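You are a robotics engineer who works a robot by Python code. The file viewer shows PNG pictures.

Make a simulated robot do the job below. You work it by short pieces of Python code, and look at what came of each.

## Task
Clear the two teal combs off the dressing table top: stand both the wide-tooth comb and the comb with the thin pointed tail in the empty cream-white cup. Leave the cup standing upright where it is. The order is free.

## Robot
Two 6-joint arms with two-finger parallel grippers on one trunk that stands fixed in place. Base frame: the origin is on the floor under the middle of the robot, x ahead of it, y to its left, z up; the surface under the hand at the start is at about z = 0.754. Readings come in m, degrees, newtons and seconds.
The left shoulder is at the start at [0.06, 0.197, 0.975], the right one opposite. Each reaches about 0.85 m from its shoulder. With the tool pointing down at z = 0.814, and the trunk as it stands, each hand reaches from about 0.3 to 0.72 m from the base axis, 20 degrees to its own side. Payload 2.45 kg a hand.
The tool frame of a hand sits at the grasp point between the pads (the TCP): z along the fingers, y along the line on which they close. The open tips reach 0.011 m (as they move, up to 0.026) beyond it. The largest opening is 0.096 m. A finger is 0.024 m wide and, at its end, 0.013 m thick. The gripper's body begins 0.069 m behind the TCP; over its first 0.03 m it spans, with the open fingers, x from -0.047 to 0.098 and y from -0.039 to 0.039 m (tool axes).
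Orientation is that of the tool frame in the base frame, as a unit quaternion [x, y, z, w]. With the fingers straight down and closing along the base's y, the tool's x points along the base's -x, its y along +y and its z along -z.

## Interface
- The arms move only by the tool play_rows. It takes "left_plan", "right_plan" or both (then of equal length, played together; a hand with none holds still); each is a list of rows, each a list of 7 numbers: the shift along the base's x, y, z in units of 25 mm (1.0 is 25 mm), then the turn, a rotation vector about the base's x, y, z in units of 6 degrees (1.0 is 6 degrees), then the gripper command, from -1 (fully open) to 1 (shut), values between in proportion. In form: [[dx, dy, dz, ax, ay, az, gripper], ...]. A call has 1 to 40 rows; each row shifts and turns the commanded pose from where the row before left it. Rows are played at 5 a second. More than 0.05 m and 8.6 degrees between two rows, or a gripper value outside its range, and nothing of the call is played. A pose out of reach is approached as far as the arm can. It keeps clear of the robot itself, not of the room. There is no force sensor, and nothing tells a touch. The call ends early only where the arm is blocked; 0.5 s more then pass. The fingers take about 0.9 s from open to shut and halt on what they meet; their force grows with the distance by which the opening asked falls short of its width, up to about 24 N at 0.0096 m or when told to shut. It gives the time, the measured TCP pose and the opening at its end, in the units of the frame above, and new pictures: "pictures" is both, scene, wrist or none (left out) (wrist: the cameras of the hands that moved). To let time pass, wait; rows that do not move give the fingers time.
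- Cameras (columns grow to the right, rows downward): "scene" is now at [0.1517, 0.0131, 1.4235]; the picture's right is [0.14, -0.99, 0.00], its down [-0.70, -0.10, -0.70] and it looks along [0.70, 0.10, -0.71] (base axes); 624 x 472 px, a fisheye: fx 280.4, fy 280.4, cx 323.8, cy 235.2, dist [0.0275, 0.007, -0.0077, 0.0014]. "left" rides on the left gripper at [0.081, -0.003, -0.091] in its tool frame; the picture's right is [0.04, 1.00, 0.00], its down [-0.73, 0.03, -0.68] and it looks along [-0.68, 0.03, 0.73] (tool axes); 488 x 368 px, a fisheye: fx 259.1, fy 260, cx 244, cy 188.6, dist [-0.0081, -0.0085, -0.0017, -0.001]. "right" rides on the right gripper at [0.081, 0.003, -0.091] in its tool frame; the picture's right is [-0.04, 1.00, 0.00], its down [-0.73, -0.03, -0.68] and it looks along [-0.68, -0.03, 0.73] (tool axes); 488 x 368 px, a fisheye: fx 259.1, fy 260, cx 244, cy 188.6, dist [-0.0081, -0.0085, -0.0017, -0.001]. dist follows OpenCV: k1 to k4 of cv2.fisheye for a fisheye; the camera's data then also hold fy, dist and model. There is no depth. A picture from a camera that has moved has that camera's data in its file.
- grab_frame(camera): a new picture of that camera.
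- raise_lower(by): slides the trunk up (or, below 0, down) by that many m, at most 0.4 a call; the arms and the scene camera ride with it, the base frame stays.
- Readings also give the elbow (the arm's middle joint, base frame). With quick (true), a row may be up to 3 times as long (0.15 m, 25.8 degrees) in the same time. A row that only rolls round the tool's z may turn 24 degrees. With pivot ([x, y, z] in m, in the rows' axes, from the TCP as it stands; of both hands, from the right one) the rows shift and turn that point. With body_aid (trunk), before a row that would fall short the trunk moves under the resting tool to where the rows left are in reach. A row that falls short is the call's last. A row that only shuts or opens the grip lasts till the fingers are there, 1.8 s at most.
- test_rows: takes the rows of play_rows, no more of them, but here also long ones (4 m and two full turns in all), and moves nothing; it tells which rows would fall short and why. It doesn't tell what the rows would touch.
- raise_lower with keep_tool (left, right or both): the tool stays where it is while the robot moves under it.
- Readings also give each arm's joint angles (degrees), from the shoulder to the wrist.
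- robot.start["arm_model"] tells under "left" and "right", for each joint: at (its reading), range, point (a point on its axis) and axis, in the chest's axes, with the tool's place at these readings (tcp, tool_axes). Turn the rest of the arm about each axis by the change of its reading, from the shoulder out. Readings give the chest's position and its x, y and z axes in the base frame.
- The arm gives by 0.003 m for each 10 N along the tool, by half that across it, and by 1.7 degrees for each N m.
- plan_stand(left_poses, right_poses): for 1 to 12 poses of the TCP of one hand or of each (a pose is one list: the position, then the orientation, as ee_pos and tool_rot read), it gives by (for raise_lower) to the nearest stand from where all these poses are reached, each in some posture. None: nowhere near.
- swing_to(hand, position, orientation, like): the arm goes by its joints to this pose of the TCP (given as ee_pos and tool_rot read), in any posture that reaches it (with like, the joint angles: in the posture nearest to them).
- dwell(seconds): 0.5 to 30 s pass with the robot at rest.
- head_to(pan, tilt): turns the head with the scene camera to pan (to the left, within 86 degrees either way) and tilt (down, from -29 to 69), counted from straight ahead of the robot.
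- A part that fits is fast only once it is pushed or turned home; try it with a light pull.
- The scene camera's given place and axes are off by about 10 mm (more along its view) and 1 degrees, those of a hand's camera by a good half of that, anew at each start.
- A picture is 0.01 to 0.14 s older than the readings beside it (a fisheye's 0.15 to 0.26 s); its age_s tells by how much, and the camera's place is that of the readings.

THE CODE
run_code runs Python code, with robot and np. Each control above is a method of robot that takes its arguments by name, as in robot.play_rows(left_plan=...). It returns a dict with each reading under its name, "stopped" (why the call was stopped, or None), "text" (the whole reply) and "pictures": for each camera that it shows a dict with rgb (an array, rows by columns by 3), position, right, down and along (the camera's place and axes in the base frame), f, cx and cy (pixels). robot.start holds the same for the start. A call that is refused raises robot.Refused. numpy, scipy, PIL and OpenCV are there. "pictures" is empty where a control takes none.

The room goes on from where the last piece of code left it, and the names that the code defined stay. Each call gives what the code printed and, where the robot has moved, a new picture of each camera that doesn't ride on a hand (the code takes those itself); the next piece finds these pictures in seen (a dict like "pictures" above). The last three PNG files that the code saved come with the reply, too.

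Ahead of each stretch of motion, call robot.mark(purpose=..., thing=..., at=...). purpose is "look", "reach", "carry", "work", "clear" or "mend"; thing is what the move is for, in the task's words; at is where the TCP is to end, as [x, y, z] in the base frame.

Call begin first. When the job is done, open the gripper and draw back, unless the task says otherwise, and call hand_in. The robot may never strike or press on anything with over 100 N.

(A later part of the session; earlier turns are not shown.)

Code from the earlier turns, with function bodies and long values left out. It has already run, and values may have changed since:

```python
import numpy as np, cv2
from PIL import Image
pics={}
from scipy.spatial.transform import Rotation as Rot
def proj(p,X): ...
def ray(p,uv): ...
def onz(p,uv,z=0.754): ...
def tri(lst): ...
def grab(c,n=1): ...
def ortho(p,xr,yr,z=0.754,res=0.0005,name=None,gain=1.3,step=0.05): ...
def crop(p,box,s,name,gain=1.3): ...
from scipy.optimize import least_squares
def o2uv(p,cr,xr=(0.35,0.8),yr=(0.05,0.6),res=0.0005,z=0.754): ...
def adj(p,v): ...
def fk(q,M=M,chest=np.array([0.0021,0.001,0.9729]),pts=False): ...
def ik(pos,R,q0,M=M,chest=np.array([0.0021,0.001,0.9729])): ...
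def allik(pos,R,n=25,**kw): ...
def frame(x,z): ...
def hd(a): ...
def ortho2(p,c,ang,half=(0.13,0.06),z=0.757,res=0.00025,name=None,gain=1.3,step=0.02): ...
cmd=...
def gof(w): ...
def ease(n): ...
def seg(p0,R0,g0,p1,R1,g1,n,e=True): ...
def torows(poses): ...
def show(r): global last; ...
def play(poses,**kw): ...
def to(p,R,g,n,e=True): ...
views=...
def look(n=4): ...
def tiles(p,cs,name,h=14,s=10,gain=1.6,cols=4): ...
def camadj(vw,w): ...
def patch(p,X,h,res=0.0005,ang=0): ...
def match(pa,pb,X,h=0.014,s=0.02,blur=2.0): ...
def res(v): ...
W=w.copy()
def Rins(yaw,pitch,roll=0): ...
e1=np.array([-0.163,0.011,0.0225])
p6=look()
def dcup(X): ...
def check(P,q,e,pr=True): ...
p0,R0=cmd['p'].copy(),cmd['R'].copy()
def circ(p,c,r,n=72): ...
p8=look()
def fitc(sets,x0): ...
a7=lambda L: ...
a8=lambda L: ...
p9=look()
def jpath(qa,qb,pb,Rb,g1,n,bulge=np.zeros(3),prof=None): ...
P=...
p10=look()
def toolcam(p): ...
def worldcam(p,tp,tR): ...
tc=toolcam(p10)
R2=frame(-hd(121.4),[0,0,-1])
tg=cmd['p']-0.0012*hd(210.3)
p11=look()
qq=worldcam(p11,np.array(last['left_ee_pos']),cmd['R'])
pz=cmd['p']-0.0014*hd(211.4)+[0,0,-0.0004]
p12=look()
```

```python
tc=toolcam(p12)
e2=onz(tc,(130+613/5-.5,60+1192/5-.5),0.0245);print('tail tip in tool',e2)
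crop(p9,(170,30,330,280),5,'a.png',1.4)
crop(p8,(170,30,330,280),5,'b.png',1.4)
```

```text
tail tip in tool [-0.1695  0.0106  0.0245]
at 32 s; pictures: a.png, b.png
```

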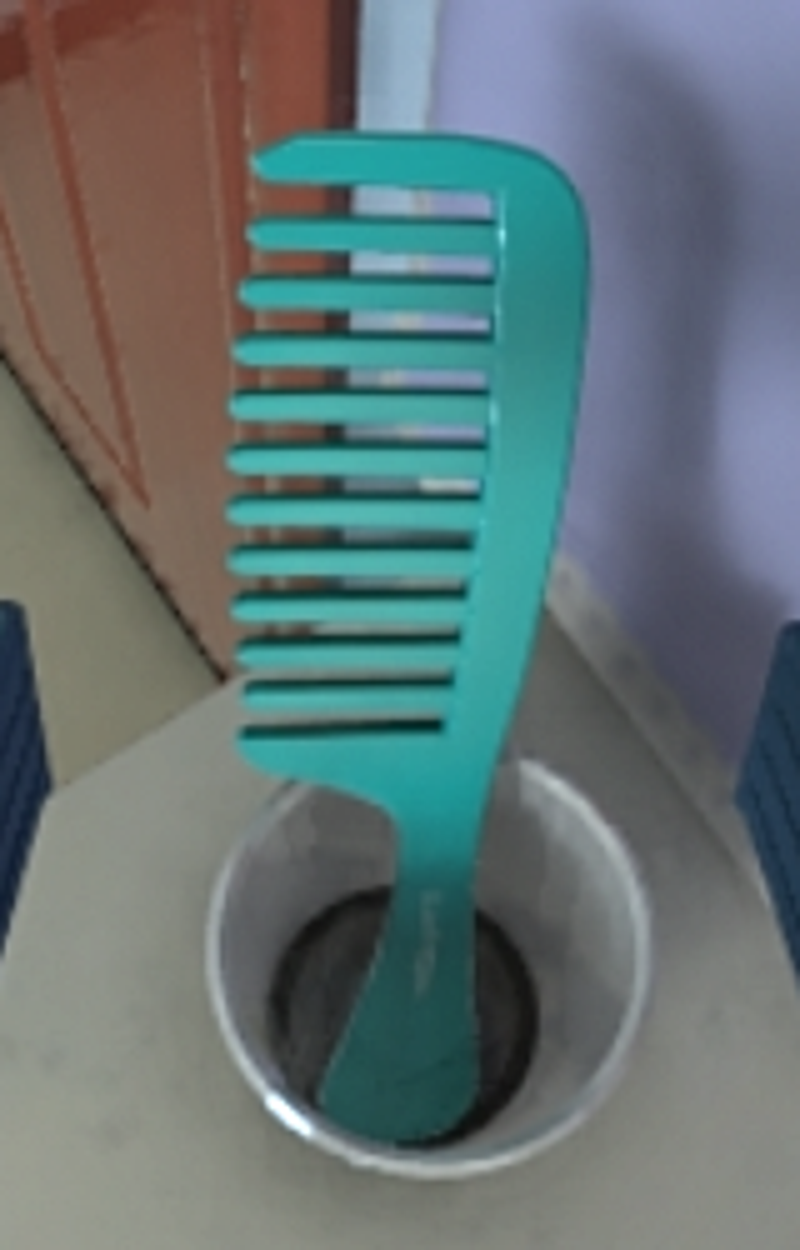

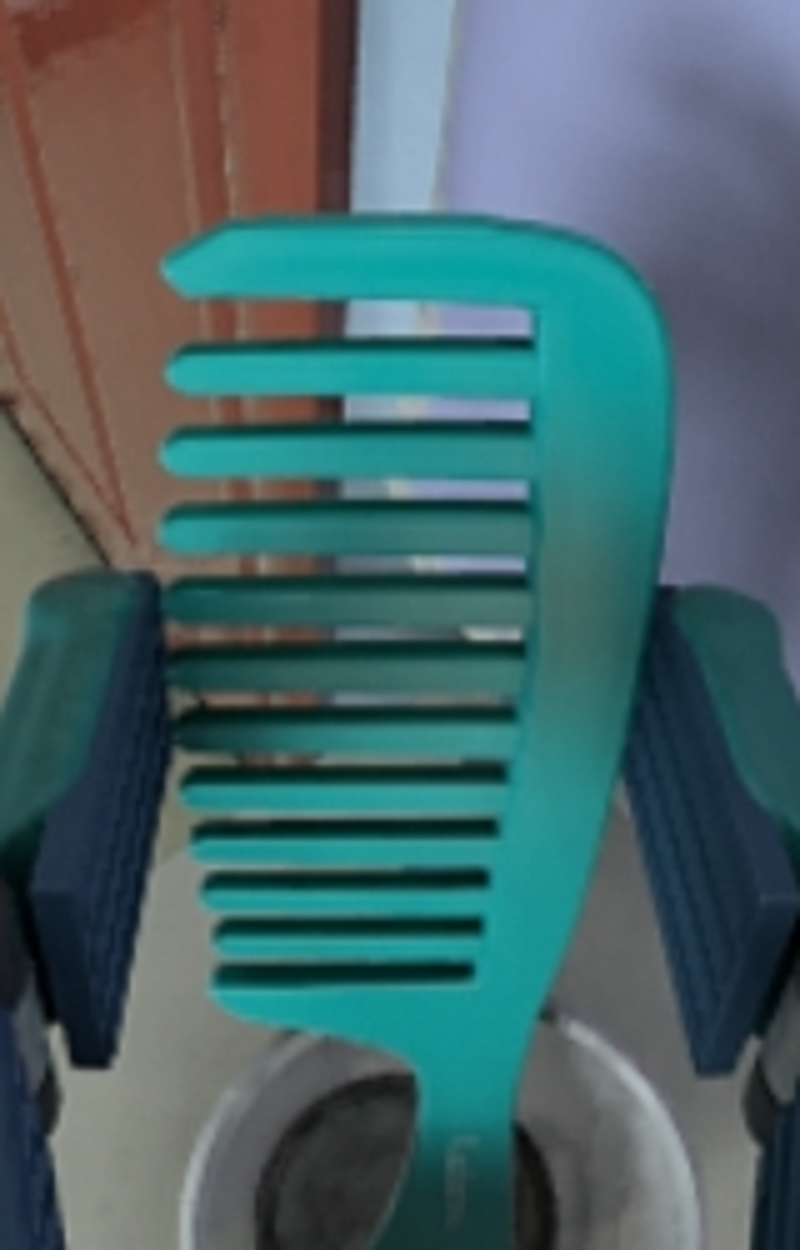

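```python
a5=lambda L:np.array([(170+x/5-.5,30+y/5-.5) for x,y in L])
u8=np.vstack([a5([(162,270),(534,309),(213,995),(473,985),(167,610)]),a8([(553,925),(693,925)])])
u9=a5([(251,163),(497,194),(238,745),(442,735),(229,406),(322,1095),(476,1095)])
tc=toolcam(p8);mod=np.array([onz(tc,u,0.0215) for u in u8]);print(mod)
q9=camadj(views[10],W); assert views[10][0] is p9
R8=Rins(55,30);t8=np.array([0.735,0.513,0.912])
def f(x): return (proj(q9,t8+x[:3]+mod@(Rot.from_rotvec(x[3:]).as_matrix()@R8).T)-u9).ravel()
s=least_squares(f,np.zeros(6));print(s.x,np.abs(s.fun).max())
Rc1=Rot.from_rotvec(s.x[3:]).as_matrix()@R8;tc1=t8+s.x[:3]
cup=np.array([0.7203,0.4743,0.850])
U,V=hd(55),hd(-35)
def uv(X): d=np.array(X)-cup; return np.array([d@U,d@V,X[2]]).round(4)
print('lean',np.degrees(np.arccos(Rc1[2,0])),'az',np.degrees(np.arctan2(Rc1[1,0],Rc1[0,0])))
for nm,pt in [('foot',e1+[0,0,.001]),('neck',[-0.07,0.012,.0235]),('top spine',[0.045,0.021,.0235]),('top tooth',[0.045,-0.024,.0235])]: print(nm,uv(tc1+Rc1@pt),(tc1+Rc1@pt).round(3))
# comb 1 point cloud from its outline
qq=toolcam(p8);xs,ys=np.meshgrid(np.arange(-0.17,0.055,0.002),np.arange(-0.027,0.032,0.002));G=np.stack([xs,ys,0*xs+0.0215],-1).reshape(-1,3)
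px=proj(toolcam(p6),G).round().astype(int);c=p6['rgb'][np.clip(px[:,1],0,367),px[:,0]].astype(int)
m=((c[:,1]-c[:,0])>35)|((G[:,0]>-0.05)&(G[:,0]<0.048)&(np.abs(G[:,1])<0.024))
m&=~((G[:,0]>-0.1)&(np.abs(G[:,1])>0.025))
C1=tc1+(G[m]+[0,0,0.002])@Rc1.T;print(len(C1),C1[:,2].min())
def Rlean(tip,rimpt,yaw):
    x=np.array(rimpt)-tip;x/=np.linalg.norm(x);z=hd(yaw)-x*(hd(yaw)@x);z/=np.linalg.norm(z);return np.c_[x,np.cross(z,x),z]
def UVZ(u,v,z): return np.r_[(cup+u*U+v*V)[:2],z]
for nm,tip,rp,yaw in [('under',UVZ(.023,-.012,.762),UVZ(.002,.028,.85),28),('under2',UVZ(.020,-.017,.762),UVZ(.010,.026,.85),25),('nest',UVZ(-.019,.02,.762),UVZ(.023,.021,.85),50)]:
    R=Rlean(tip,rp,yaw);p=tip-R@e2
    L=tip+np.linspace(0,0.21,80)[:,None]*R[:,0]
    print(nm,'lean',np.degrees(np.arccos(R[2,0])).round(),'gap',np.linalg.norm(L[:,None]-C1[None],axis=2).min().round(4),p,ik(p,R,[20,45,0,85,10,-40,140]))
```

```text
[[ 0.0448 -0.0227  0.0215]
 [ 0.042   0.009   0.0215]
 [-0.0506 -0.0226  0.0215]
 [-0.0475  0.0111  0.0215]
 [ 0.0095 -0.0241  0.0215]
 [-0.1453 -0.0045  0.0215]
 [-0.1454  0.0288  0.0215]]
[ 0.0005 -0.0026 -0.0012 -0.0014  0.067   0.0153] 0.6943884715519175
lean 32.38090079588038 az 50.89394307791322
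foot [-0.0288 -0.0045  0.76  ] [0.7   0.453 0.76 ]
neck [0.0209 0.0001 0.8385] [0.732 0.491 0.839]
top spine [0.0825 0.0135 0.9351] [0.779 0.534 0.935]
top tooth [ 0.0818 -0.0314  0.9376] [0.741 0.559 0.938]
1866 0.7588506885513056
under lean 27.0 gap 0.0051 [0.7331 0.4281 0.9175] (array([ 16.2696,  51.178 ,   0.    ,  88.2986,  11.5105, -59.5938, 127.3602]), np.float64(2.1069213208821032e-14))
under2 lean 27.0 gap 0.005 [0.7432 0.441  0.9209] (array([ 15.9932,  49.0985,   0.    ,  84.4892,  17.4475, -47.8906, 123.9919]), np.float64(2.512145569455381e-15))
nest lean 26.0 gap 0.0076 [0.7465 0.4961 0.9251] (array([ 12.4154,  53.6022,   0.    ,  59.0258,  78.5511, -41.0728, 102.1216]), np.float64(7.699701061306326e-14))
at 32 s; pictures: none, as the robot has not moved
```

```python
e2=np.array([-0.167,0.0106,0.024])
def comb2(p,R):
    pts=[[x,0.0106,0.024] for x in np.linspace(-0.167,-0.06,50)]+[[x,y,0.024] for x in np.linspace(-0.055,0.048,12) for y in(-0.0135,0.0135)]
    return p+np.array(pts)@R.T
def hand(p,R,op):
    pts=[[x,s*(op/2+d),z] for x in(-.012,.012) for s in(-1,1) for d,z in((0,.026),(.013,.026),(.028,-.025),(.028,-.05))]+[[x,y,z] for x in(-.047,0,.047) for y in(-.045,.045) for z in(-.069,-.1,-.15)]
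    return p+np.array(pts)@R.T
def gap(A): return np.linalg.norm(A[:,None]-C1[None],axis=2).min()
def wall(A):
    A=A[A[:,2]<0.853]
    if not len(A): return 1
    return (np.interp(A[:,2],[0.758,0.78,0.85],[0.030,0.033,0.034])-np.hypot(*(A[:,:2]-cup[:2]).T)).min()
from scipy.interpolate import PchipInterpolator as PC
def inspose(z,yaw=12):
    zs=[0.762,0.79,0.82,0.85,0.885]
    tip=UVZ(PC(zs,[.0245,.020,.013,.008,.006])(z),PC(zs,[-.006,.007,.017,.019,.019])(z),z)
    top=UVZ(*PC(zs,[[-.0215,.034],[-.019,.025],[-.011,.016],[-.008,.013],[-.007,.012]])(z),0)-np.r_[cup[:2],0]
    R=Rlean(tip,tip+top+[0,0,0.088],yaw);return tip-R@e2,R
q=[20,45,0,85,-10,-40,150]
for z in np.linspace(.885,.762,10):
    p,R=inspose(z);q,er=ik(p,R,q)
    print(round(z,3),'lean',np.degrees(np.arccos(R[2,0])).round(),'gap %.4f wall %.4f hand %.3f'%(gap(comb2(p,R)),wall(comb2(p,R)),gap(hand(p,R,0.05))),p,q.round())
pa,Ra=inspose(.885);qa,_=ik(pa,Ra,q)
pl=cmd['p']+[0.0,0.006,0.085];ql_,_=ik(pl,R2,last['left_joint angles'])
for t in np.linspace(0,1,11):
    p,R=fk(ql_+(qa-ql_)*t);E=p+R@e2;print(p.round(3),'tip',E.round(3),'dcup %.3f gap %.3f'%(dcup(E),gap(comb2(p,R))))
```

```text
0.885 lean 9.0 gap 0.0385 wall 1.0000 hand 0.120 [0.7246 0.4498 1.0524] [ 20.  33.   0.  87. -14. -33. 164.]
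0.871 lean 9.0 gap 0.0311 wall 1.0000 hand 0.108 [0.7249 0.4496 1.0387] [ 21.  34.   0.  88. -15. -35. 164.]
0.858 lean 10.0 gap 0.0248 wall 1.0000 hand 0.097 [0.7257 0.4492 1.0249] [ 21.  35.   0.  88. -15. -37. 163.]
0.844 lean 10.0 gap 0.0181 wall 0.0123 hand 0.086 [0.7266 0.4486 1.011 ] [ 21.  37.   0.  89. -15. -39. 162.]
0.83 lean 11.0 gap 0.0122 wall 0.0107 hand 0.077 [0.7278 0.4477 0.9969] [ 22.  38.   0.  89. -15. -41. 161.]
0.817 lean 13.0 gap 0.0096 wall 0.0090 hand 0.070 [0.7289 0.4458 0.9825] [ 22.  40.   0.  89. -15. -42. 159.]
0.803 lean 16.0 gap 0.0092 wall 0.0090 hand 0.066 [0.7289 0.4411 0.9668] [ 22.  42.   0.  90. -14. -45. 155.]
0.789 lean 20.0 gap 0.0083 wall 0.0087 hand 0.061 [0.7292 0.4377 0.9508] [ 22.  43.   0.  90. -13. -47. 151.]
0.776 lean 22.0 gap 0.0077 wall 0.0070 hand 0.053 [0.7301 0.4369 0.9353] [ 22.  45.   0.  90. -13. -47. 147.]
0.762 lean 25.0 gap 0.0076 wall 0.0053 hand 0.045 [0.731  0.4375 0.9199] [ 23.  46.   0.  89. -11. -47. 144.]
[0.536 0.176 0.862] tip [0.44  0.313 0.838] dcup 0.286 gap 0.297
[0.569 0.185 0.863] tip [0.466 0.31  0.815] dcup 0.265 gap 0.273
[0.603 0.199 0.868] tip [0.496 0.309 0.798] dcup 0.241 gap 0.248
[0.635 0.217 0.878] tip [0.529 0.312 0.787] dcup 0.213 gap 0.222
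[0.664 0.24  0.893] tip [0.564 0.319 0.782] dcup 0.183 gap 0.191
[0.689 0.268 0.913] tip [0.6   0.331 0.784] dcup 0.149 gap 0.159
[0.709 0.299 0.936] tip [0.635 0.348 0.792] dcup 0.114 gap 0.127
[0.723 0.335 0.962] tip [0.668 0.371 0.806] dcup 0.078 gap 0.099
[0.731 0.372 0.99 ] tip [0.697 0.399 0.827] dcup 0.041 gap 0.076
[0.732 0.411 1.021] tip [0.721 0.432 0.853] dcup 0.006 gap 0.058
[0.725 0.45  1.052] tip [0.739 0.468 0.885] dcup 0.035 gap 0.038
at 32 s; pictures: none, as the robot has not moved
```

```python
pa,Ra=inspose(.885);pa=pa+[0,0,0.008];qa,_=ik(pa,Ra,qa)
pl=np.array([0.545,0.235,0.975]);ql_,_=ik(pl,R2,last['left_joint angles']);print(ql_)
dm=[]
for t in np.linspace(0,1,21):
    p,R,pts=fk(ql_+(qa-ql_)*t,pts=True);E=p+R@e2;dm.append(dcup(E))
    if round(t*20)%2==0: print(p.round(3),'tip',E.round(3),'dcup %.3f gap %.3f'%(dcup(E),gap(comb2(p,R))),'wrist',pts[5].round(2))
assert min(dm)>0.03
p0=cmd['p'].copy();P=[]
for t in [0.025,0.09,0.2,0.35,0.52,0.69,0.84,0.95,1]:
    P.append((p0+(pl-p0)*[t**1.6,t**1.6,t],R2,1.0))
t=robot.test_rows(left_plan=torows(P))['text'];print(t);assert 'every row' in t
robot.mark(purpose='carry',thing='comb with the thin pointed tail',at=[float(x) for x in pa.round(3)])
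r=play(P)
p13=look()
crop(p13,(130,60,370,310),5,'a.png',1.5)
```

```text
[ -4.8951  30.8014   0.      75.9617 -20.6164  75.9744 131.8334]
[0.545 0.235 0.975] tip [0.449 0.372 0.951] dcup 0.271 gap 0.301 wrist [0.54 0.24 1.2 ]
[0.579 0.244 0.964] tip [0.476 0.37  0.92 ] dcup 0.238 gap 0.270 wrist [0.55 0.25 1.18]
[0.612 0.256 0.959] tip [0.505 0.37  0.893] dcup 0.206 gap 0.243 wrist [0.55 0.27 1.17]
[0.642 0.271 0.959] tip [0.537 0.371 0.872] dcup 0.174 gap 0.209 wrist [0.54 0.29 1.16]
[0.67  0.29  0.963] tip [0.57  0.375 0.857] dcup 0.142 gap 0.175 wrist [0.54 0.3  1.14]
[0.693 0.311 0.972] tip [0.604 0.382 0.847] dcup 0.111 gap 0.144 wrist [0.54 0.32 1.13]
[0.712 0.336 0.985] tip [0.637 0.392 0.844] dcup 0.079 gap 0.118 wrist [0.53 0.34 1.12]
[0.725 0.362 1.001] tip [0.668 0.406 0.847] dcup 0.048 gap 0.095 wrist [0.53 0.35 1.11]
[0.731 0.391 1.019] tip [0.696 0.423 0.857] dcup 0.019 gap 0.075 wrist [0.52 0.37 1.09]
[0.731 0.42  1.039] tip [0.721 0.444 0.872] dcup 0.022 gap 0.057 wrist [0.52 0.39 1.08]
[0.725 0.45  1.06 ] tip [0.739 0.468 0.893] dcup 0.043 gap 0.043 wrist [0.51 0.4  1.07]
Traceback (most recent call last):
  File "code32", line 8, in <module>
    assert min(dm)>0.03
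           ^^^^^^^^^^^^
AssertionError
at 32 s; pictures: none, as the robot has not moved
```

```python
pa,Ra=inspose(.885);qa,_=ik(pa,Ra,qa)
p0=cmd['p'].copy();pl=p0+[0,0.006,0.066]
Plift=[(p0+np.array(d),R2,1.0) for d in [(0,0,0.006),(0,0.001,0.02),(0,0.003,0.042),(0,0.006,0.066)]]
ql_,_=ik(pl,R2,last['left_joint angles'])
def carry2(n=20):
    w_=np.ones(n);w_[:2]=[.5,.85];w_[-4:]=[.9,.75,.55,.3];ts=np.cumsum(w_)/w_.sum();P=[];Q=[]
    for t in ts:
        q=ql_+(qa-ql_)*t
        q[1]-=14*np.sin(np.pi*t)      # arch the arm up
        q[3]-=3*np.sin(np.pi*t)
        p,R=fk(q);P.append((p,R,1.0));Q.append(q)
    return P,Q
P2,Q=carry2(18)
for (p,R,g),q in zip(P2,Q):
    E=p+R@e2;print(p.round(3),'tip',E.round(3),'dcup %.3f gap %.3f'%(dcup(E),gap(comb2(p,R))),q.round())
rows=np.array(torows(Plift+P2));print(np.linalg.norm(rows[:,:3],axis=1).max()*25,np.linalg.norm(rows[:,3:6],axis=1).max()*6)
Pin=[inspose(z)+(1.0,) for z in np.linspace(.875,.762,10)]
print(robot.test_rows(left_plan=torows(Plift+P2+Pin))['text'])
```

```text
[0.551 0.183 0.856] tip [0.452 0.315 0.821] dcup 0.274 gap 0.282 [ -5.  37.   0.  92. -25.  51. 144.]
[0.576 0.195 0.879] tip [0.473 0.319 0.827] dcup 0.254 gap 0.266 [ -4.  35.   0.  91. -24.  47. 145.]
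[0.603 0.213 0.91 ] tip [0.5   0.326 0.838] dcup 0.228 gap 0.247 [ -2.  32.   0.  90. -23.  41. 146.]
[0.627 0.233 0.943] tip [0.527 0.334 0.852] dcup 0.201 gap 0.226 [ -1.  29.   0.  89. -23.  36. 148.]
[0.646 0.254 0.976] tip [0.553 0.345 0.869] dcup 0.175 gap 0.209 [  1.  27.   0.  88. -22.  30. 149.]
[0.662 0.275 1.007] tip [0.577 0.357 0.886] dcup 0.152 gap 0.196 [  3.  25.   0.  88. -21.  25. 150.]
[0.675 0.297 1.035] tip [0.6   0.369 0.902] dcup 0.133 gap 0.184 [  4.  23.   0.  87. -21.  19. 152.]
[0.685 0.317 1.06 ] tip [0.621 0.382 0.917] dcup 0.118 gap 0.173 [  6.  22.   0.  87. -20.  14. 153.]
[0.693 0.337 1.079] tip [0.64  0.394 0.929] dcup 0.109 gap 0.159 [  8.  22.   0.  87. -19.   8. 154.]
[0.7   0.355 1.092] tip [0.658 0.406 0.936] dcup 0.102 gap 0.146 [  9.  22.   0.  86. -19.   3. 156.]
[0.706 0.372 1.099] tip [0.675 0.417 0.939] dcup 0.096 gap 0.132 [ 11.  23.   0.  86. -18.  -3. 157.]
[0.711 0.388 1.1  ] tip [0.69  0.428 0.938] dcup 0.089 gap 0.117 [ 13.  24.   0.  86. -17.  -8. 158.]
[0.716 0.403 1.096] tip [0.704 0.437 0.931] dcup 0.081 gap 0.101 [ 14.  25.   0.  86. -17. -14. 159.]
[0.72  0.416 1.088] tip [0.716 0.446 0.921] dcup 0.071 gap 0.084 [ 16.  27.   0.  87. -16. -20. 161.]
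[0.723 0.429 1.076] tip [0.726 0.454 0.909] dcup 0.059 gap 0.067 [ 17.  29.   0.  87. -15. -24. 162.]
[0.724 0.439 1.066] tip [0.733 0.461 0.898] dcup 0.048 gap 0.054 [ 19.  31.   0.  87. -15. -29. 163.]
[0.725 0.446 1.057] tip [0.737 0.466 0.89 ] dcup 0.040 gap 0.044 [ 20.  32.   0.  87. -15. -32. 164.]
[0.725 0.45  1.052] tip [0.739 0.468 0.885] dcup 0.035 gap 0.038 [ 20.  33.   0.  87. -14. -33. 164.]
44.79021284525384 9.57318913931907
every row is in reach
at 32 s; pictures: scene
```

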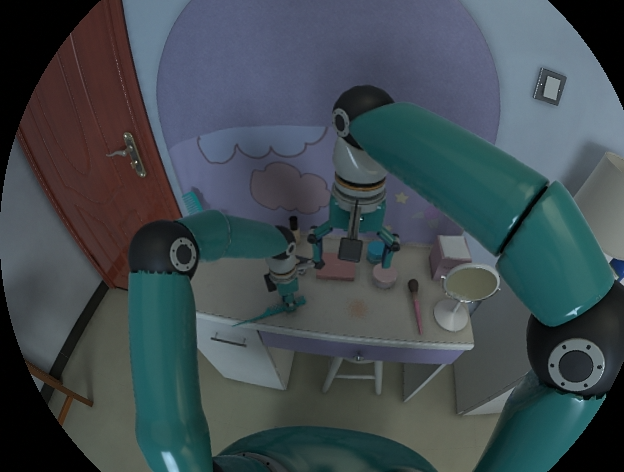

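```python
robot.mark(purpose='carry',thing='comb with the thin pointed tail',at=[float(x) for x in pa.round(3)])
r=play(Plift)
p13=look()
crop(p13,(130,60,370,310),5,'a.png',1.5)
```

```text
t 32.9 stopped None pos [0.5359 0.1764 0.8439] err [0.0002 0.0001 0.0005] rot err [ 0.21  0.14 -0.22] open 0.0275 q [-6.3, 39.1, 0.0, 91.2, -24.9, 54.9, 142.9] chest [0.0024, 0.001, 0.9729]
at 33 s; pictures: scene, a.png
```

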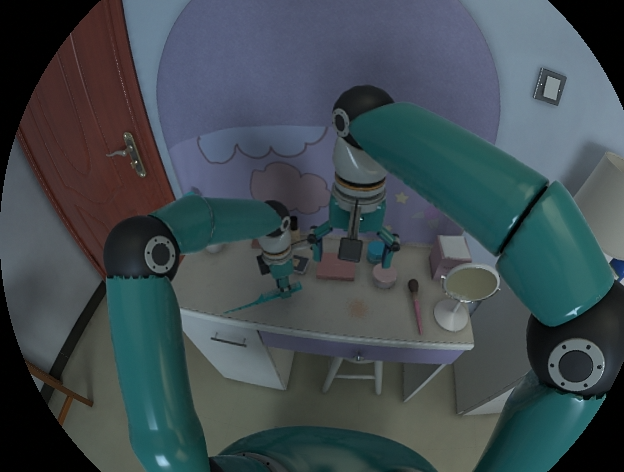

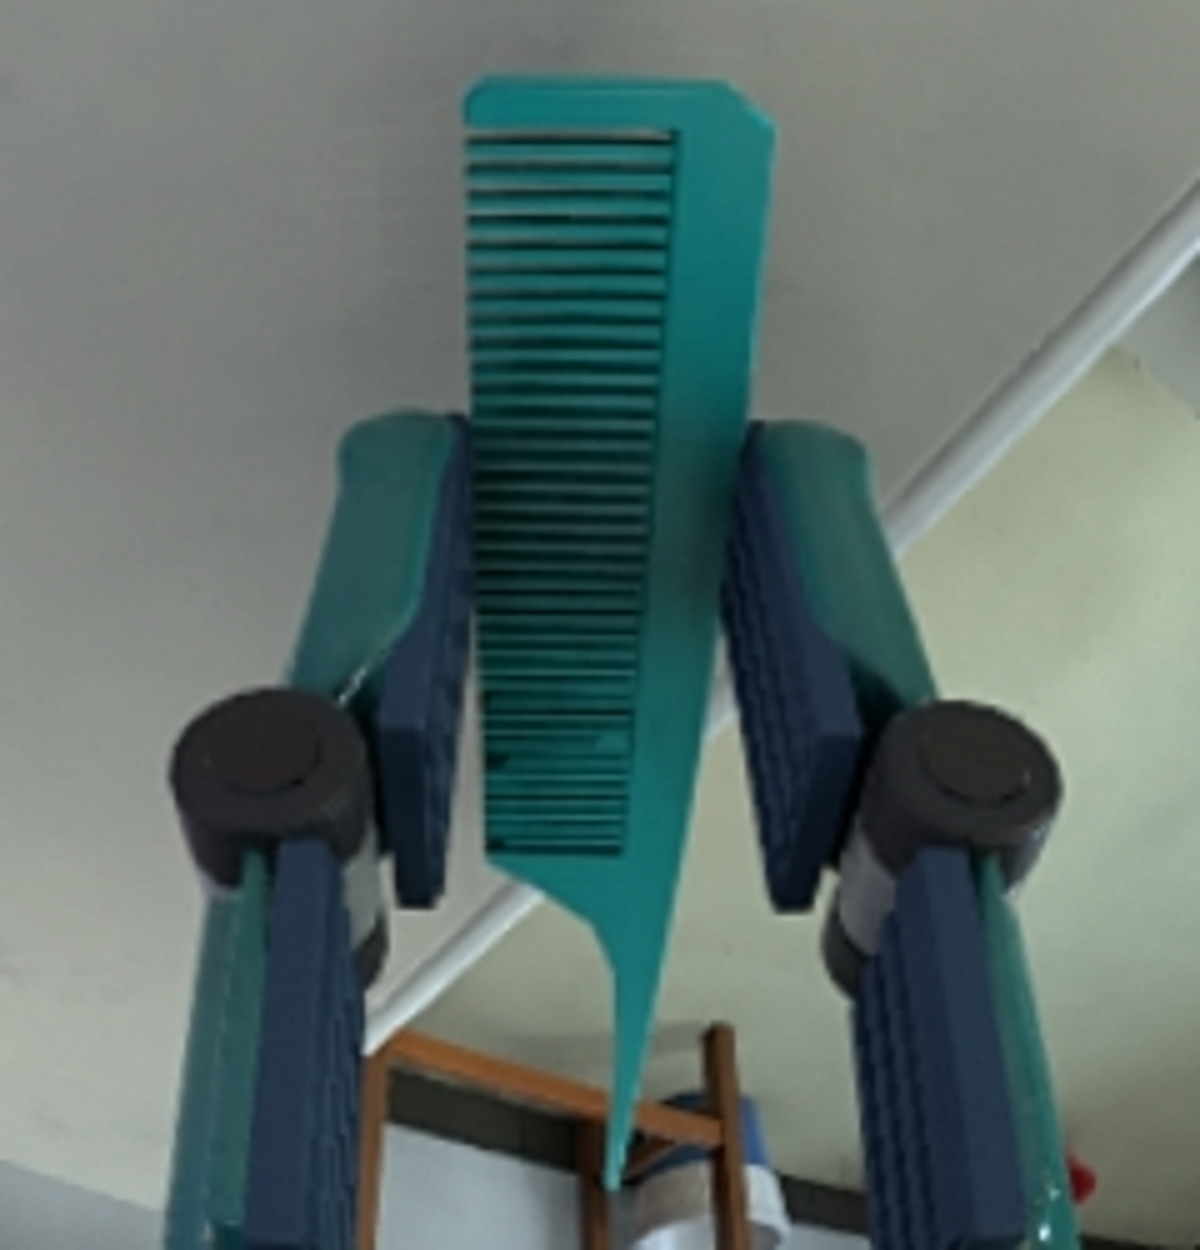

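```python
def carry2(n=20,a=11):
    w_=np.ones(n);w_[:2]=[.5,.85];w_[-4:]=[.9,.75,.55,.3];ts=np.cumsum(w_)/w_.sum();P=[];Q=[]
    for t in ts:
        q=ql_+(qa-ql_)*t; q[1]-=a*np.sin(np.pi*t); q[3]-=3*np.sin(np.pi*t)
        p,R=fk(q);P.append((p,R,1.0));Q.append(q)
    return P,Q
for n in (20,21,22):
    P2,Q=carry2(n);rows=np.array(torows(P2));mx=np.linalg.norm(rows[:,3:6],axis=1).max()*6;m6=min(abs(q[5]) for q in Q);print(n,mx,m6)
    if mx<8.5 and m6>1.3: break
print(min(dcup(p+R@e2) for p,R,g in P2))
t=robot.test_rows(left_plan=torows(P2))['text'];print(t);assert 'every row' in t
r=play(P2)
p14=look()
q14=camadj(views[-1],W)
def overlay(p,q,name,box=(140,60,360,368),s=4):
    im=np.array(Image.fromarray(np.clip(p['rgb']*1.4,0,255).astype(np.uint8)).crop(box).resize(((box[2]-box[0])*s,(box[3]-box[1])*s),Image.BICUBIC))
    def dots(uvs,col):
        for u in uvs: cv2.circle(im,(int((u[0]-box[0]+.5)*s),int((u[1]-box[1]+.5)*s)),1,col,-1)
    dots(circ(q,cup,0.0358),(255,0,0));dots(circ(q,np.r_[cup[:2],0.758],0.0305),(255,128,0));dots(proj(q,C1[::7]),(255,255,0))
    Image.fromarray(im).save(name)
overlay(p14,q14,'a.png');crop(p14,(0,0,488,368),3,'b.png',1.3)
```

```text
20 8.0702252483465 1.4929351415917438
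0.03499994595250322
every row is in reach
t 37.4 stopped None pos [0.7237 0.4497 1.0539] err [-0.0009 -0.0001  0.0015] rot err [-0.08  0.19  0.24] open 0.0275 q [19.8, 32.5, 0.0, 87.1, -13.8, -32.6, 163.7] chest [0.0022, 0.001, 0.9729]
at 37 s; pictures: scene, a.png, b.png
```

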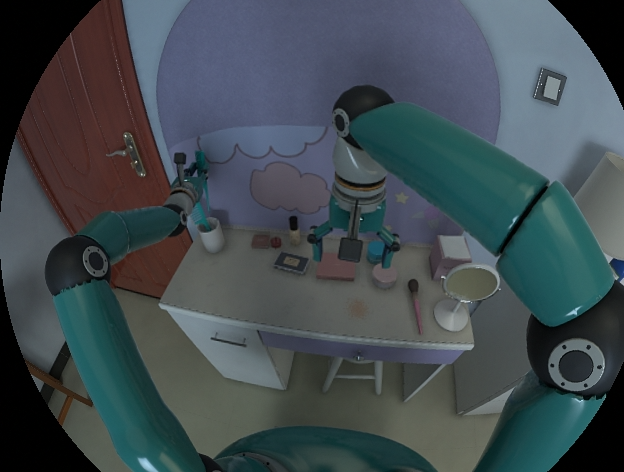

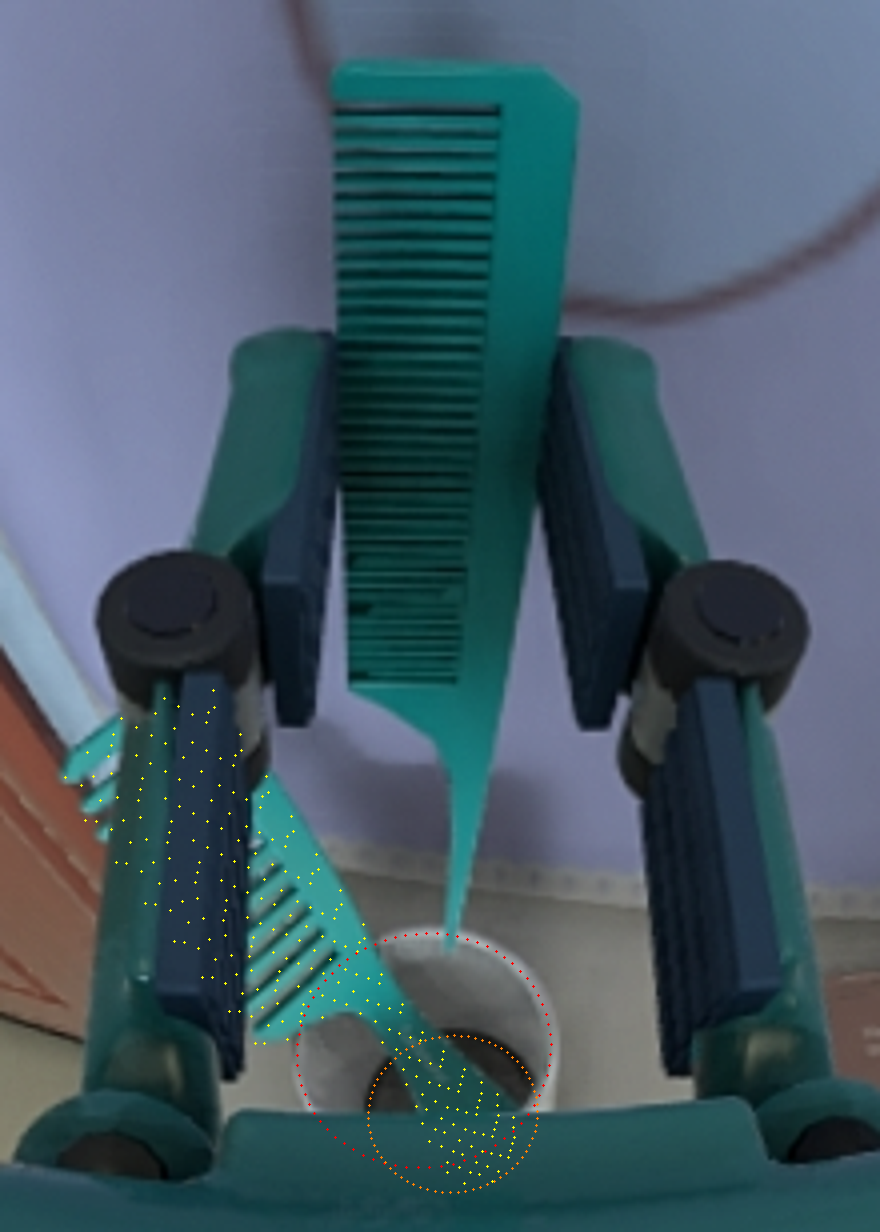

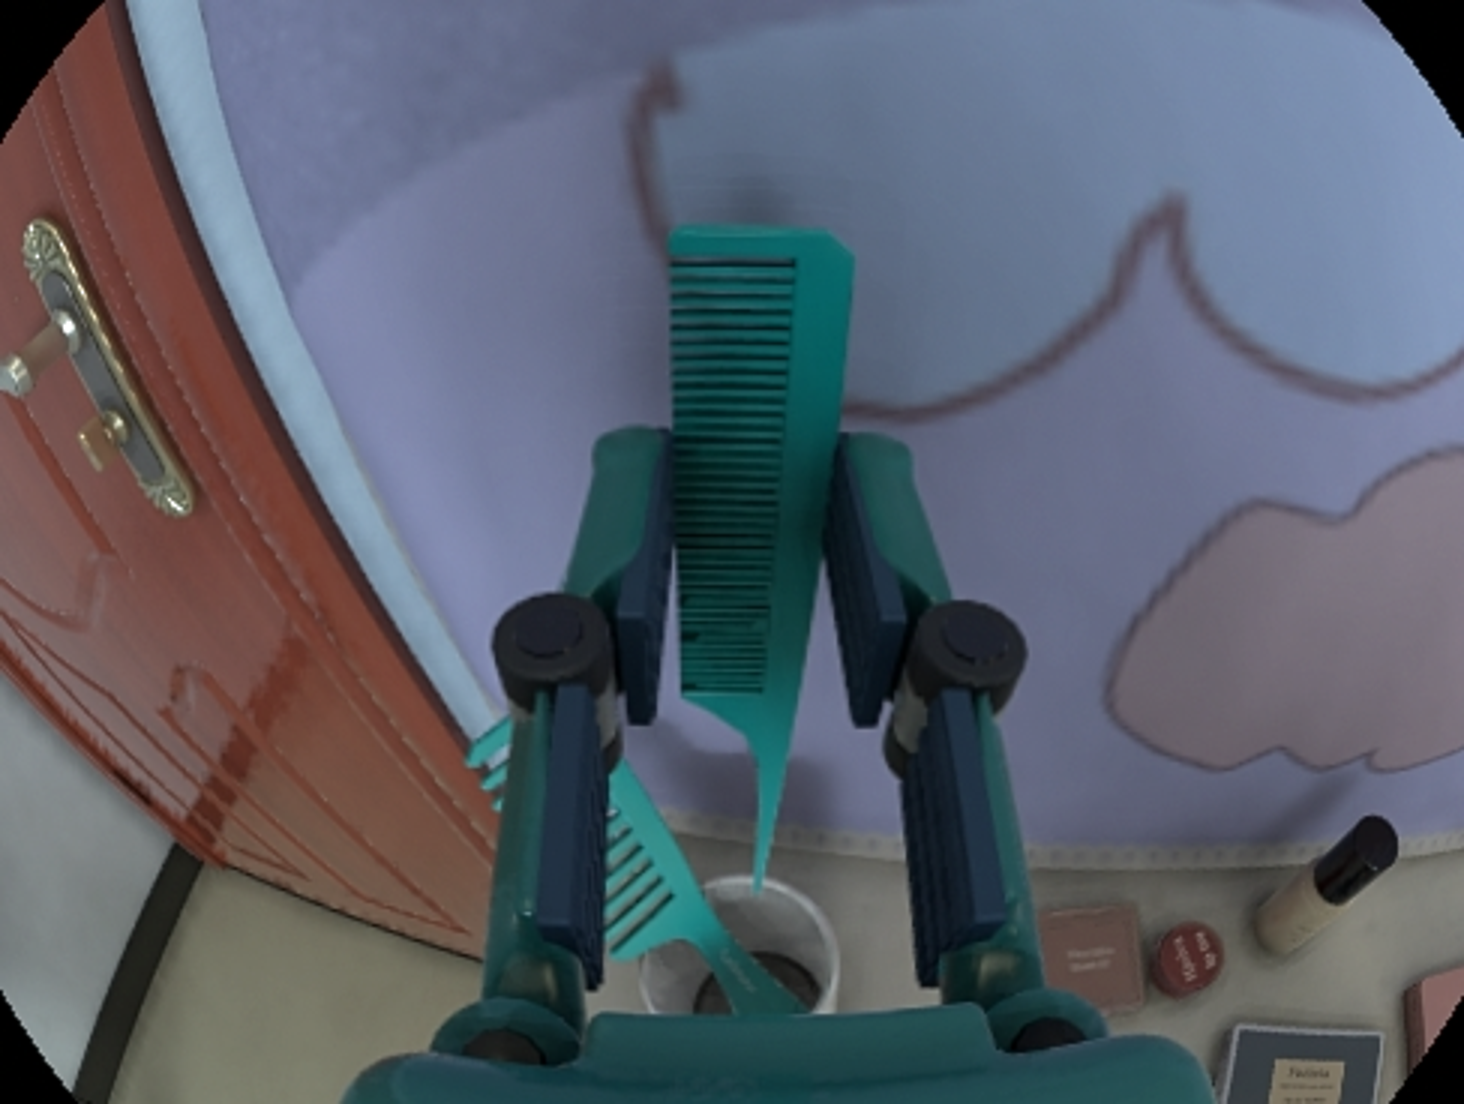

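```python
Pin=[inspose(.885+(.762-.885)*t)+(1.0,) for t in ease(12)]
t=robot.test_rows(left_plan=torows(Pin))['text'];print(t);assert 'every row' in t
robot.mark(purpose='carry',thing='comb with the thin pointed tail',at=[float(x) for x in Pin[-1][0].round(3)])
r=play(Pin)
p15=look()
q15=camadj(views[-1],W)
overlay(p15,q15,'a.png');crop(p15,(180,200,320,345),8,'b.png',1.8)
sc=grab('scene',4);crop(sc,(160,160,270,270),10,'c.png',1.6)
tp=np.array(last['left_ee_pos']);tR=Rot.from_quat(last['left_tool_rot']).as_matrix();print('tip',uv(tp+tR@e2))
```

```text
every row is in reach
t 40.2 stopped None pos [0.7287 0.4373 0.9211] err [-0.0023 -0.0002  0.0012] rot err [-0.1   0.22  0.07] open 0.0275 q [22.5, 45.9, 0.0, 89.2, -11.1, -46.4, 144.1] chest [0.0024, 0.0011, 0.9729]
tip [ 0.0224 -0.0082  0.7631]
at 40 s; pictures: scene, a.png, b.png, c.png
```

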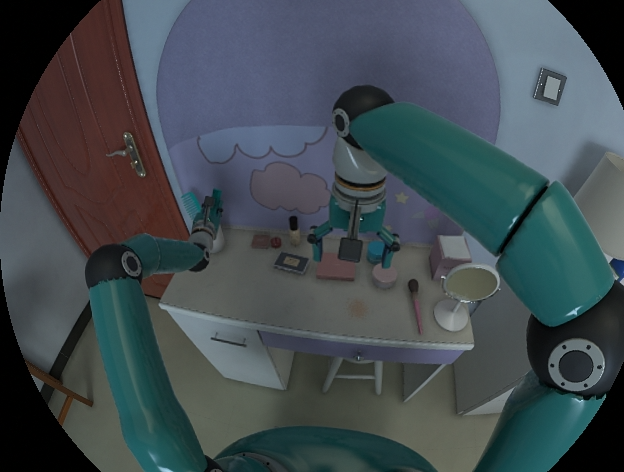

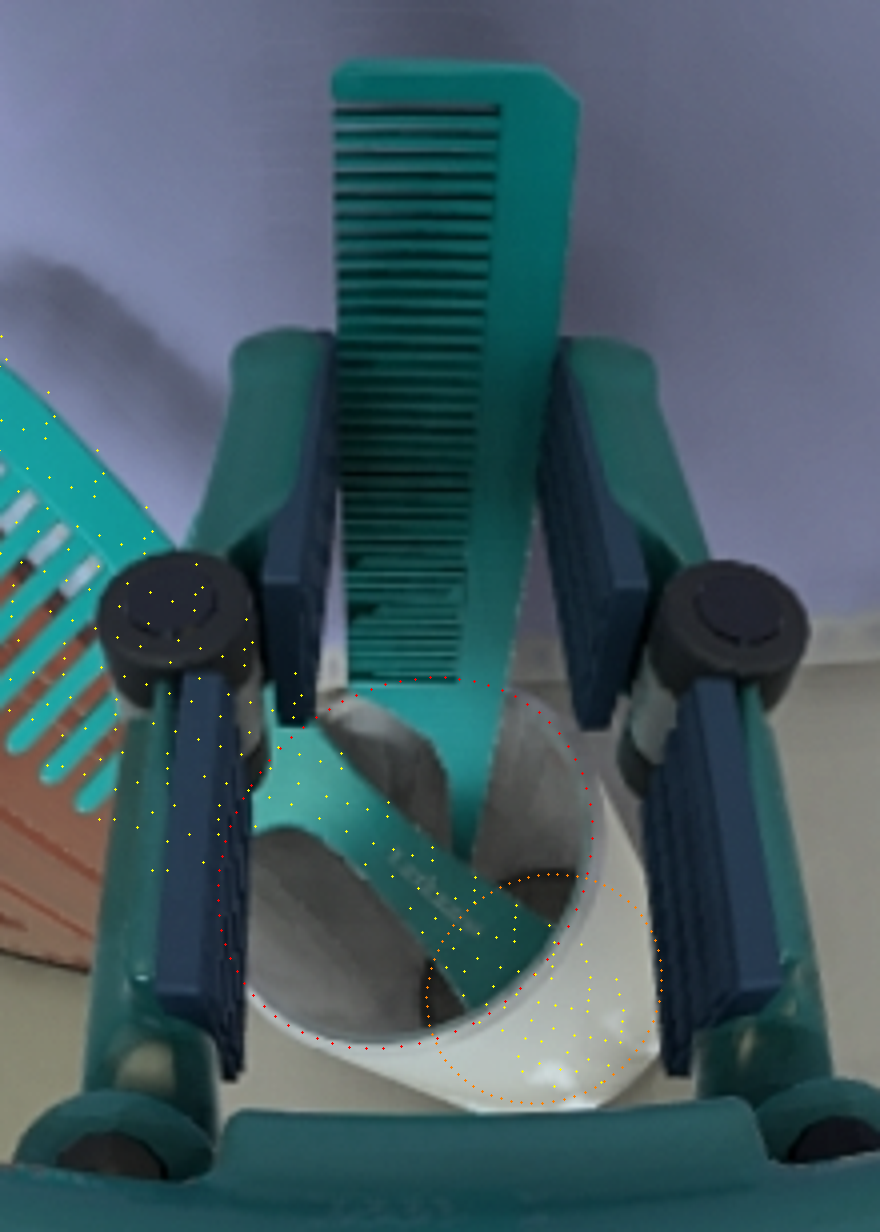

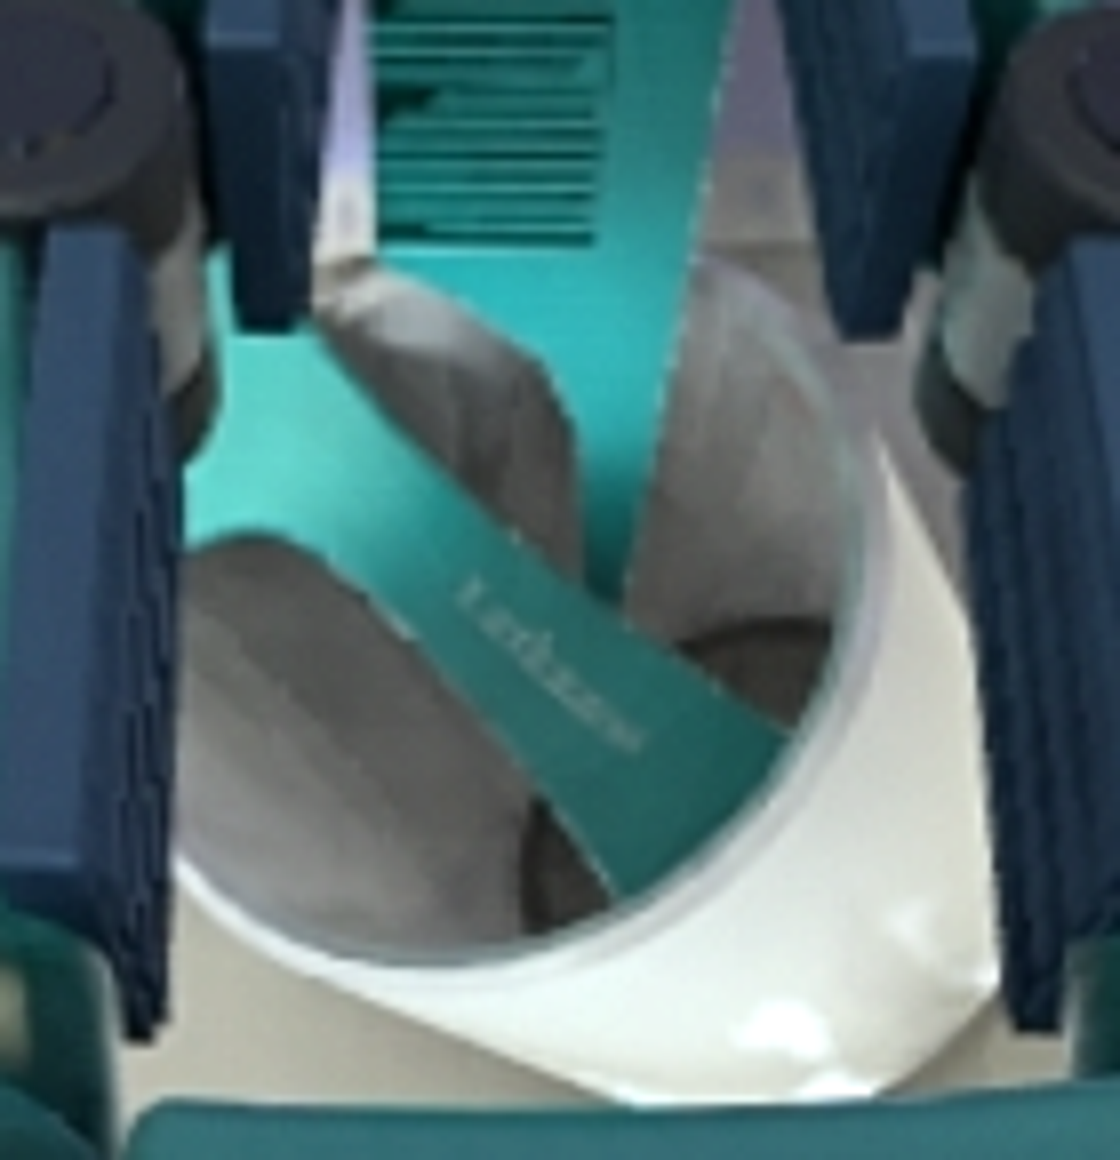

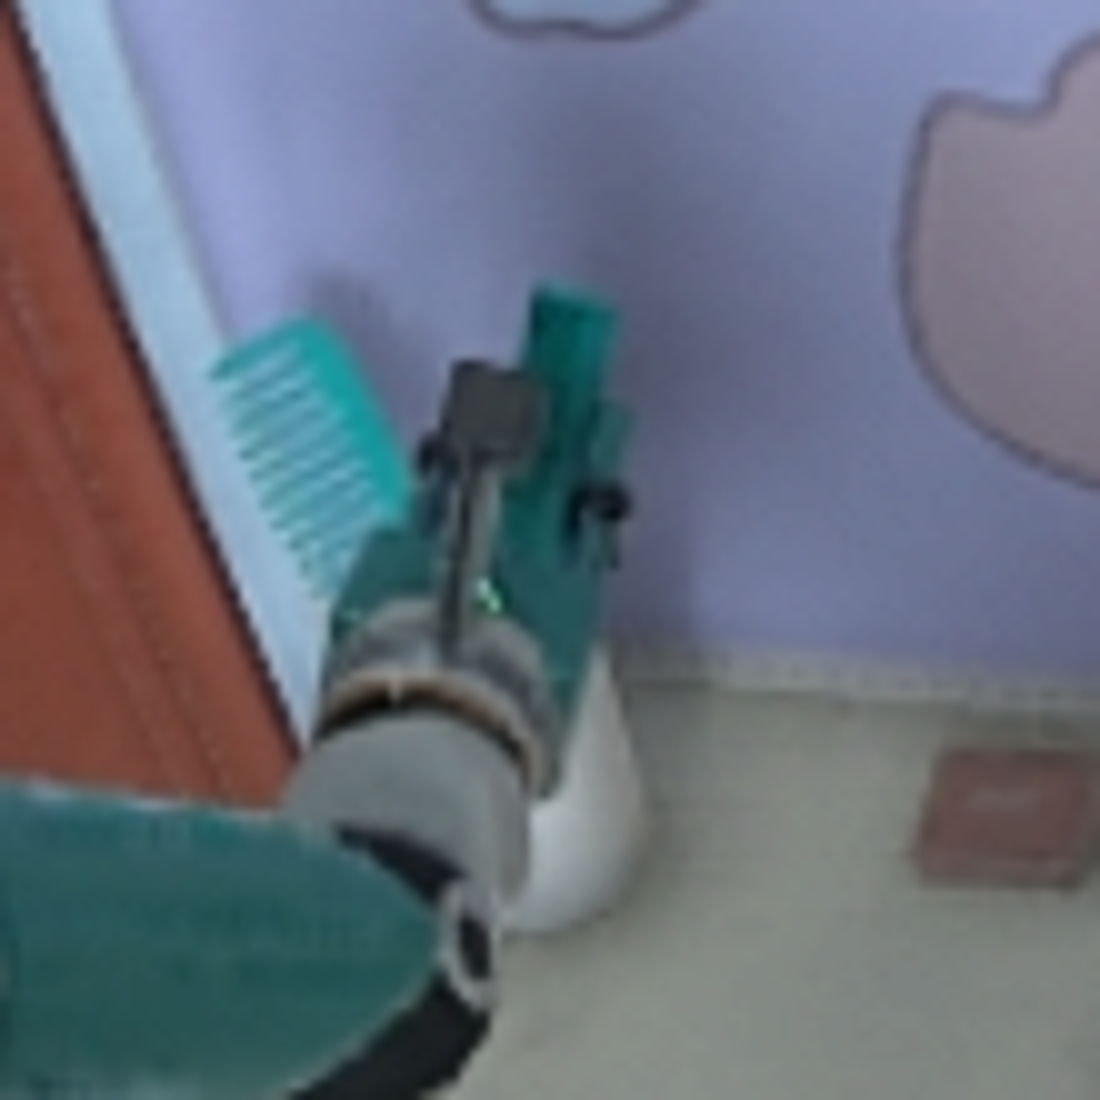

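```python
R=cmd['R'].copy();p=cmd['p']+[0.001,-0.001,-0.003]
r=play([(cmd['p']+(p-cmd['p'])*0.6,R,1.0),(p,R,1.0)])
pb=p-0.075*R[:,2]+[0,0,0.004]
robot.mark(purpose='clear',thing='comb with the thin pointed tail',at=[float(x) for x in pb.round(3)])
r=play([(p,R,gof(0.032)),(p,R,gof(0.042)),(p,R,gof(0.054)),(p,R,gof(0.066))])
p16=look()
crop(p16,(100,40,400,368),4,'a.png',1.5)
```

```text
t 40.8 stopped None pos [0.731  0.4371 0.9187] err [-0.001   0.0006  0.0018] rot err [-0.1   0.22  0.07] open 0.0275 q [22.4, 46.4, 0.0, 88.7, -10.9, -46.3, 144.0] chest [0.0023, 0.001, 0.9729]
t 42.7 stopped None pos [0.7322 0.4358 0.9185] err [ 0.0002 -0.0007  0.0016] rot err [ 0.03 -0.13  0.23] open 0.0654 q [22.4, 46.6, 0.0, 88.7, -11.0, -46.9, 144.1] chest [0.0023, 0.001, 0.9729]
at 43 s; pictures: scene, a.png
```

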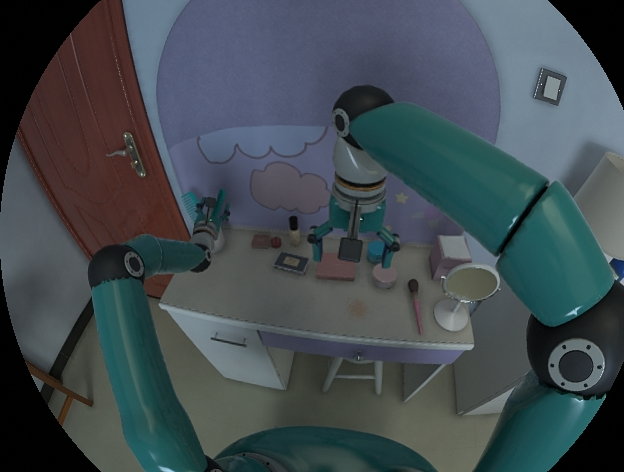

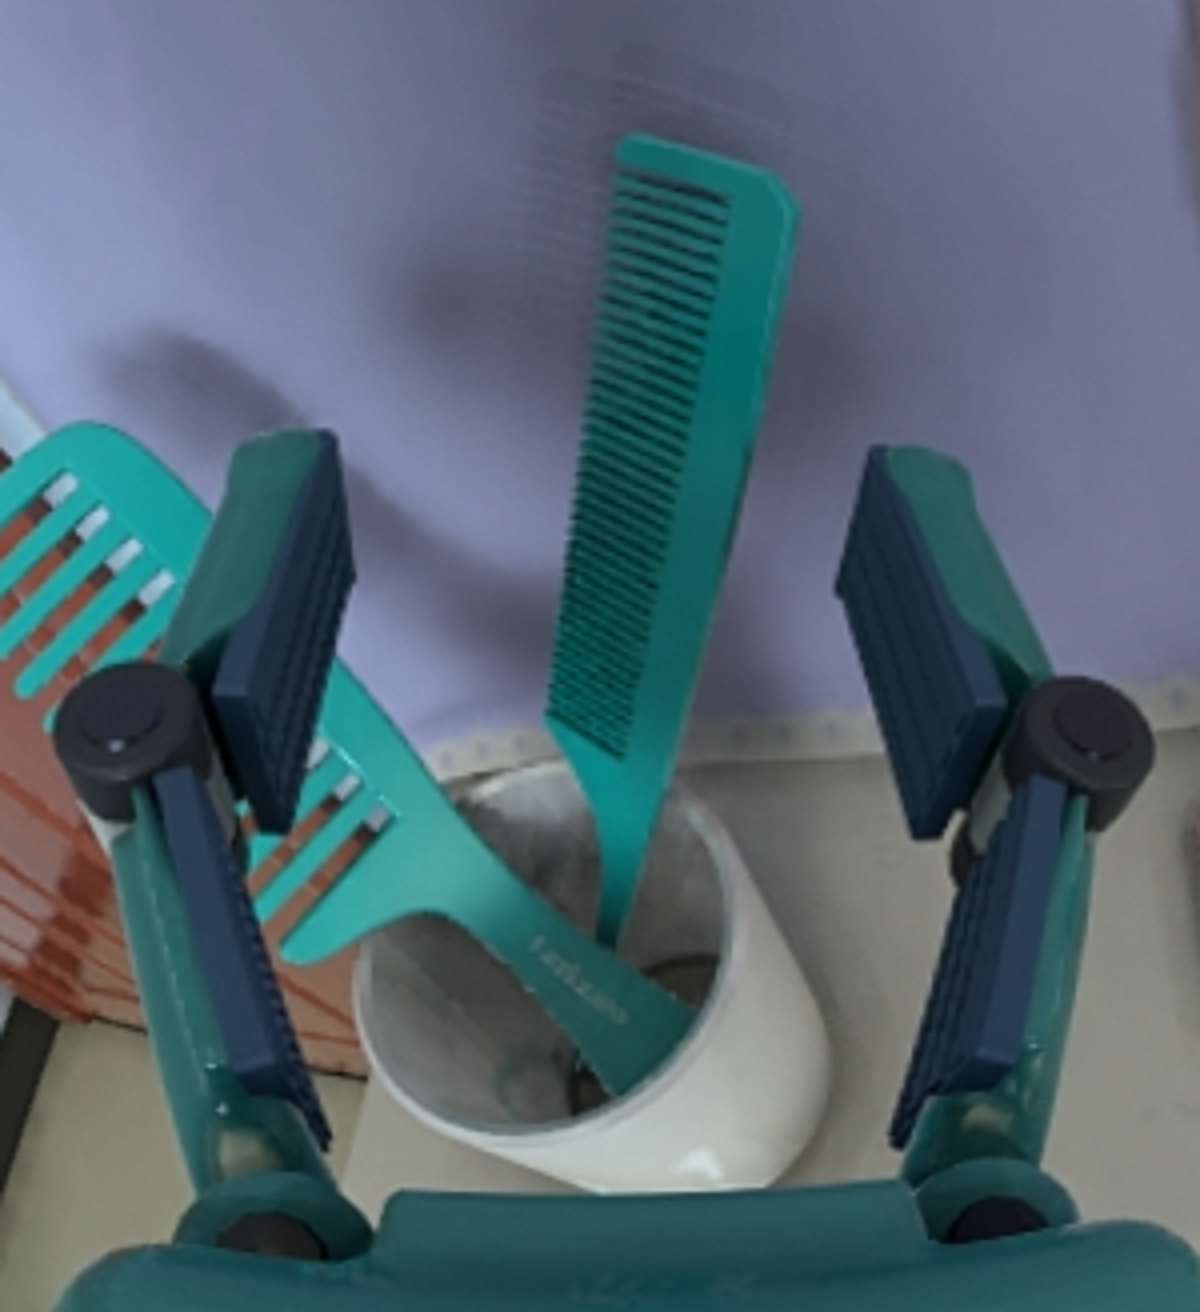

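```python
p=cmd['p'].copy();R=cmd['R'].copy();g0=cmd['g']
pe=np.array([0.585,0.45,1.0]);pc=p-0.11*R[:,2]
Re=Rins(14,14,12)
P=[]
for t in ease(9):
    P.append(((1-t)**2*p+2*t*(1-t)*pc+t*t*pe,Rot.from_rotvec(Rot.from_matrix(Re@R.T).as_rotvec()*t**2).as_matrix()@R,g0+(-1-g0)*np.clip((t-0.3)/0.6,0,1)))
print([round(gap(hand(a,b,0.048*(1-g))),3) for a,b,g in P])
t=robot.test_rows(left_plan=torows(P))['text'];print(t);assert 'every row' in t
robot.mark(purpose='clear',thing='comb with the thin pointed tail',at=[float(x) for x in pe])
r=play(P)
p17=look()
crop(p17,(130,100,360,320),5,'a.png',1.5)
sc=grab('scene',4);crop(sc,(160,160,270,270),10,'b.png',1.6)
both=np.vstack([pics['scene']['rgb'][170:360,140:520],sc['rgb'][170:360,140:520]]);Image.fromarray(np.clip(both*1.4,0,255).astype(np.uint8)).resize((1140,1140),Image.BICUBIC).save('c.png')
```

```text
[np.float64(0.051), np.float64(0.064), np.float64(0.079), np.float64(0.094), np.float64(0.111), np.float64(0.128), np.float64(0.143), np.float64(0.154), np.float64(0.162)]
every row is in reach
t 44.9 stopped None pos [0.5827 0.4507 1.0011] err [-0.0023  0.0007  0.0011] rot err [0.03 0.08 0.07] open 0.096 q [27.0, 14.9, 0.0, 118.3, -15.5, -35.7, 159.8] chest [0.0022, 0.001, 0.9729]
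at 45 s; pictures: scene, a.png, b.png, c.png
```

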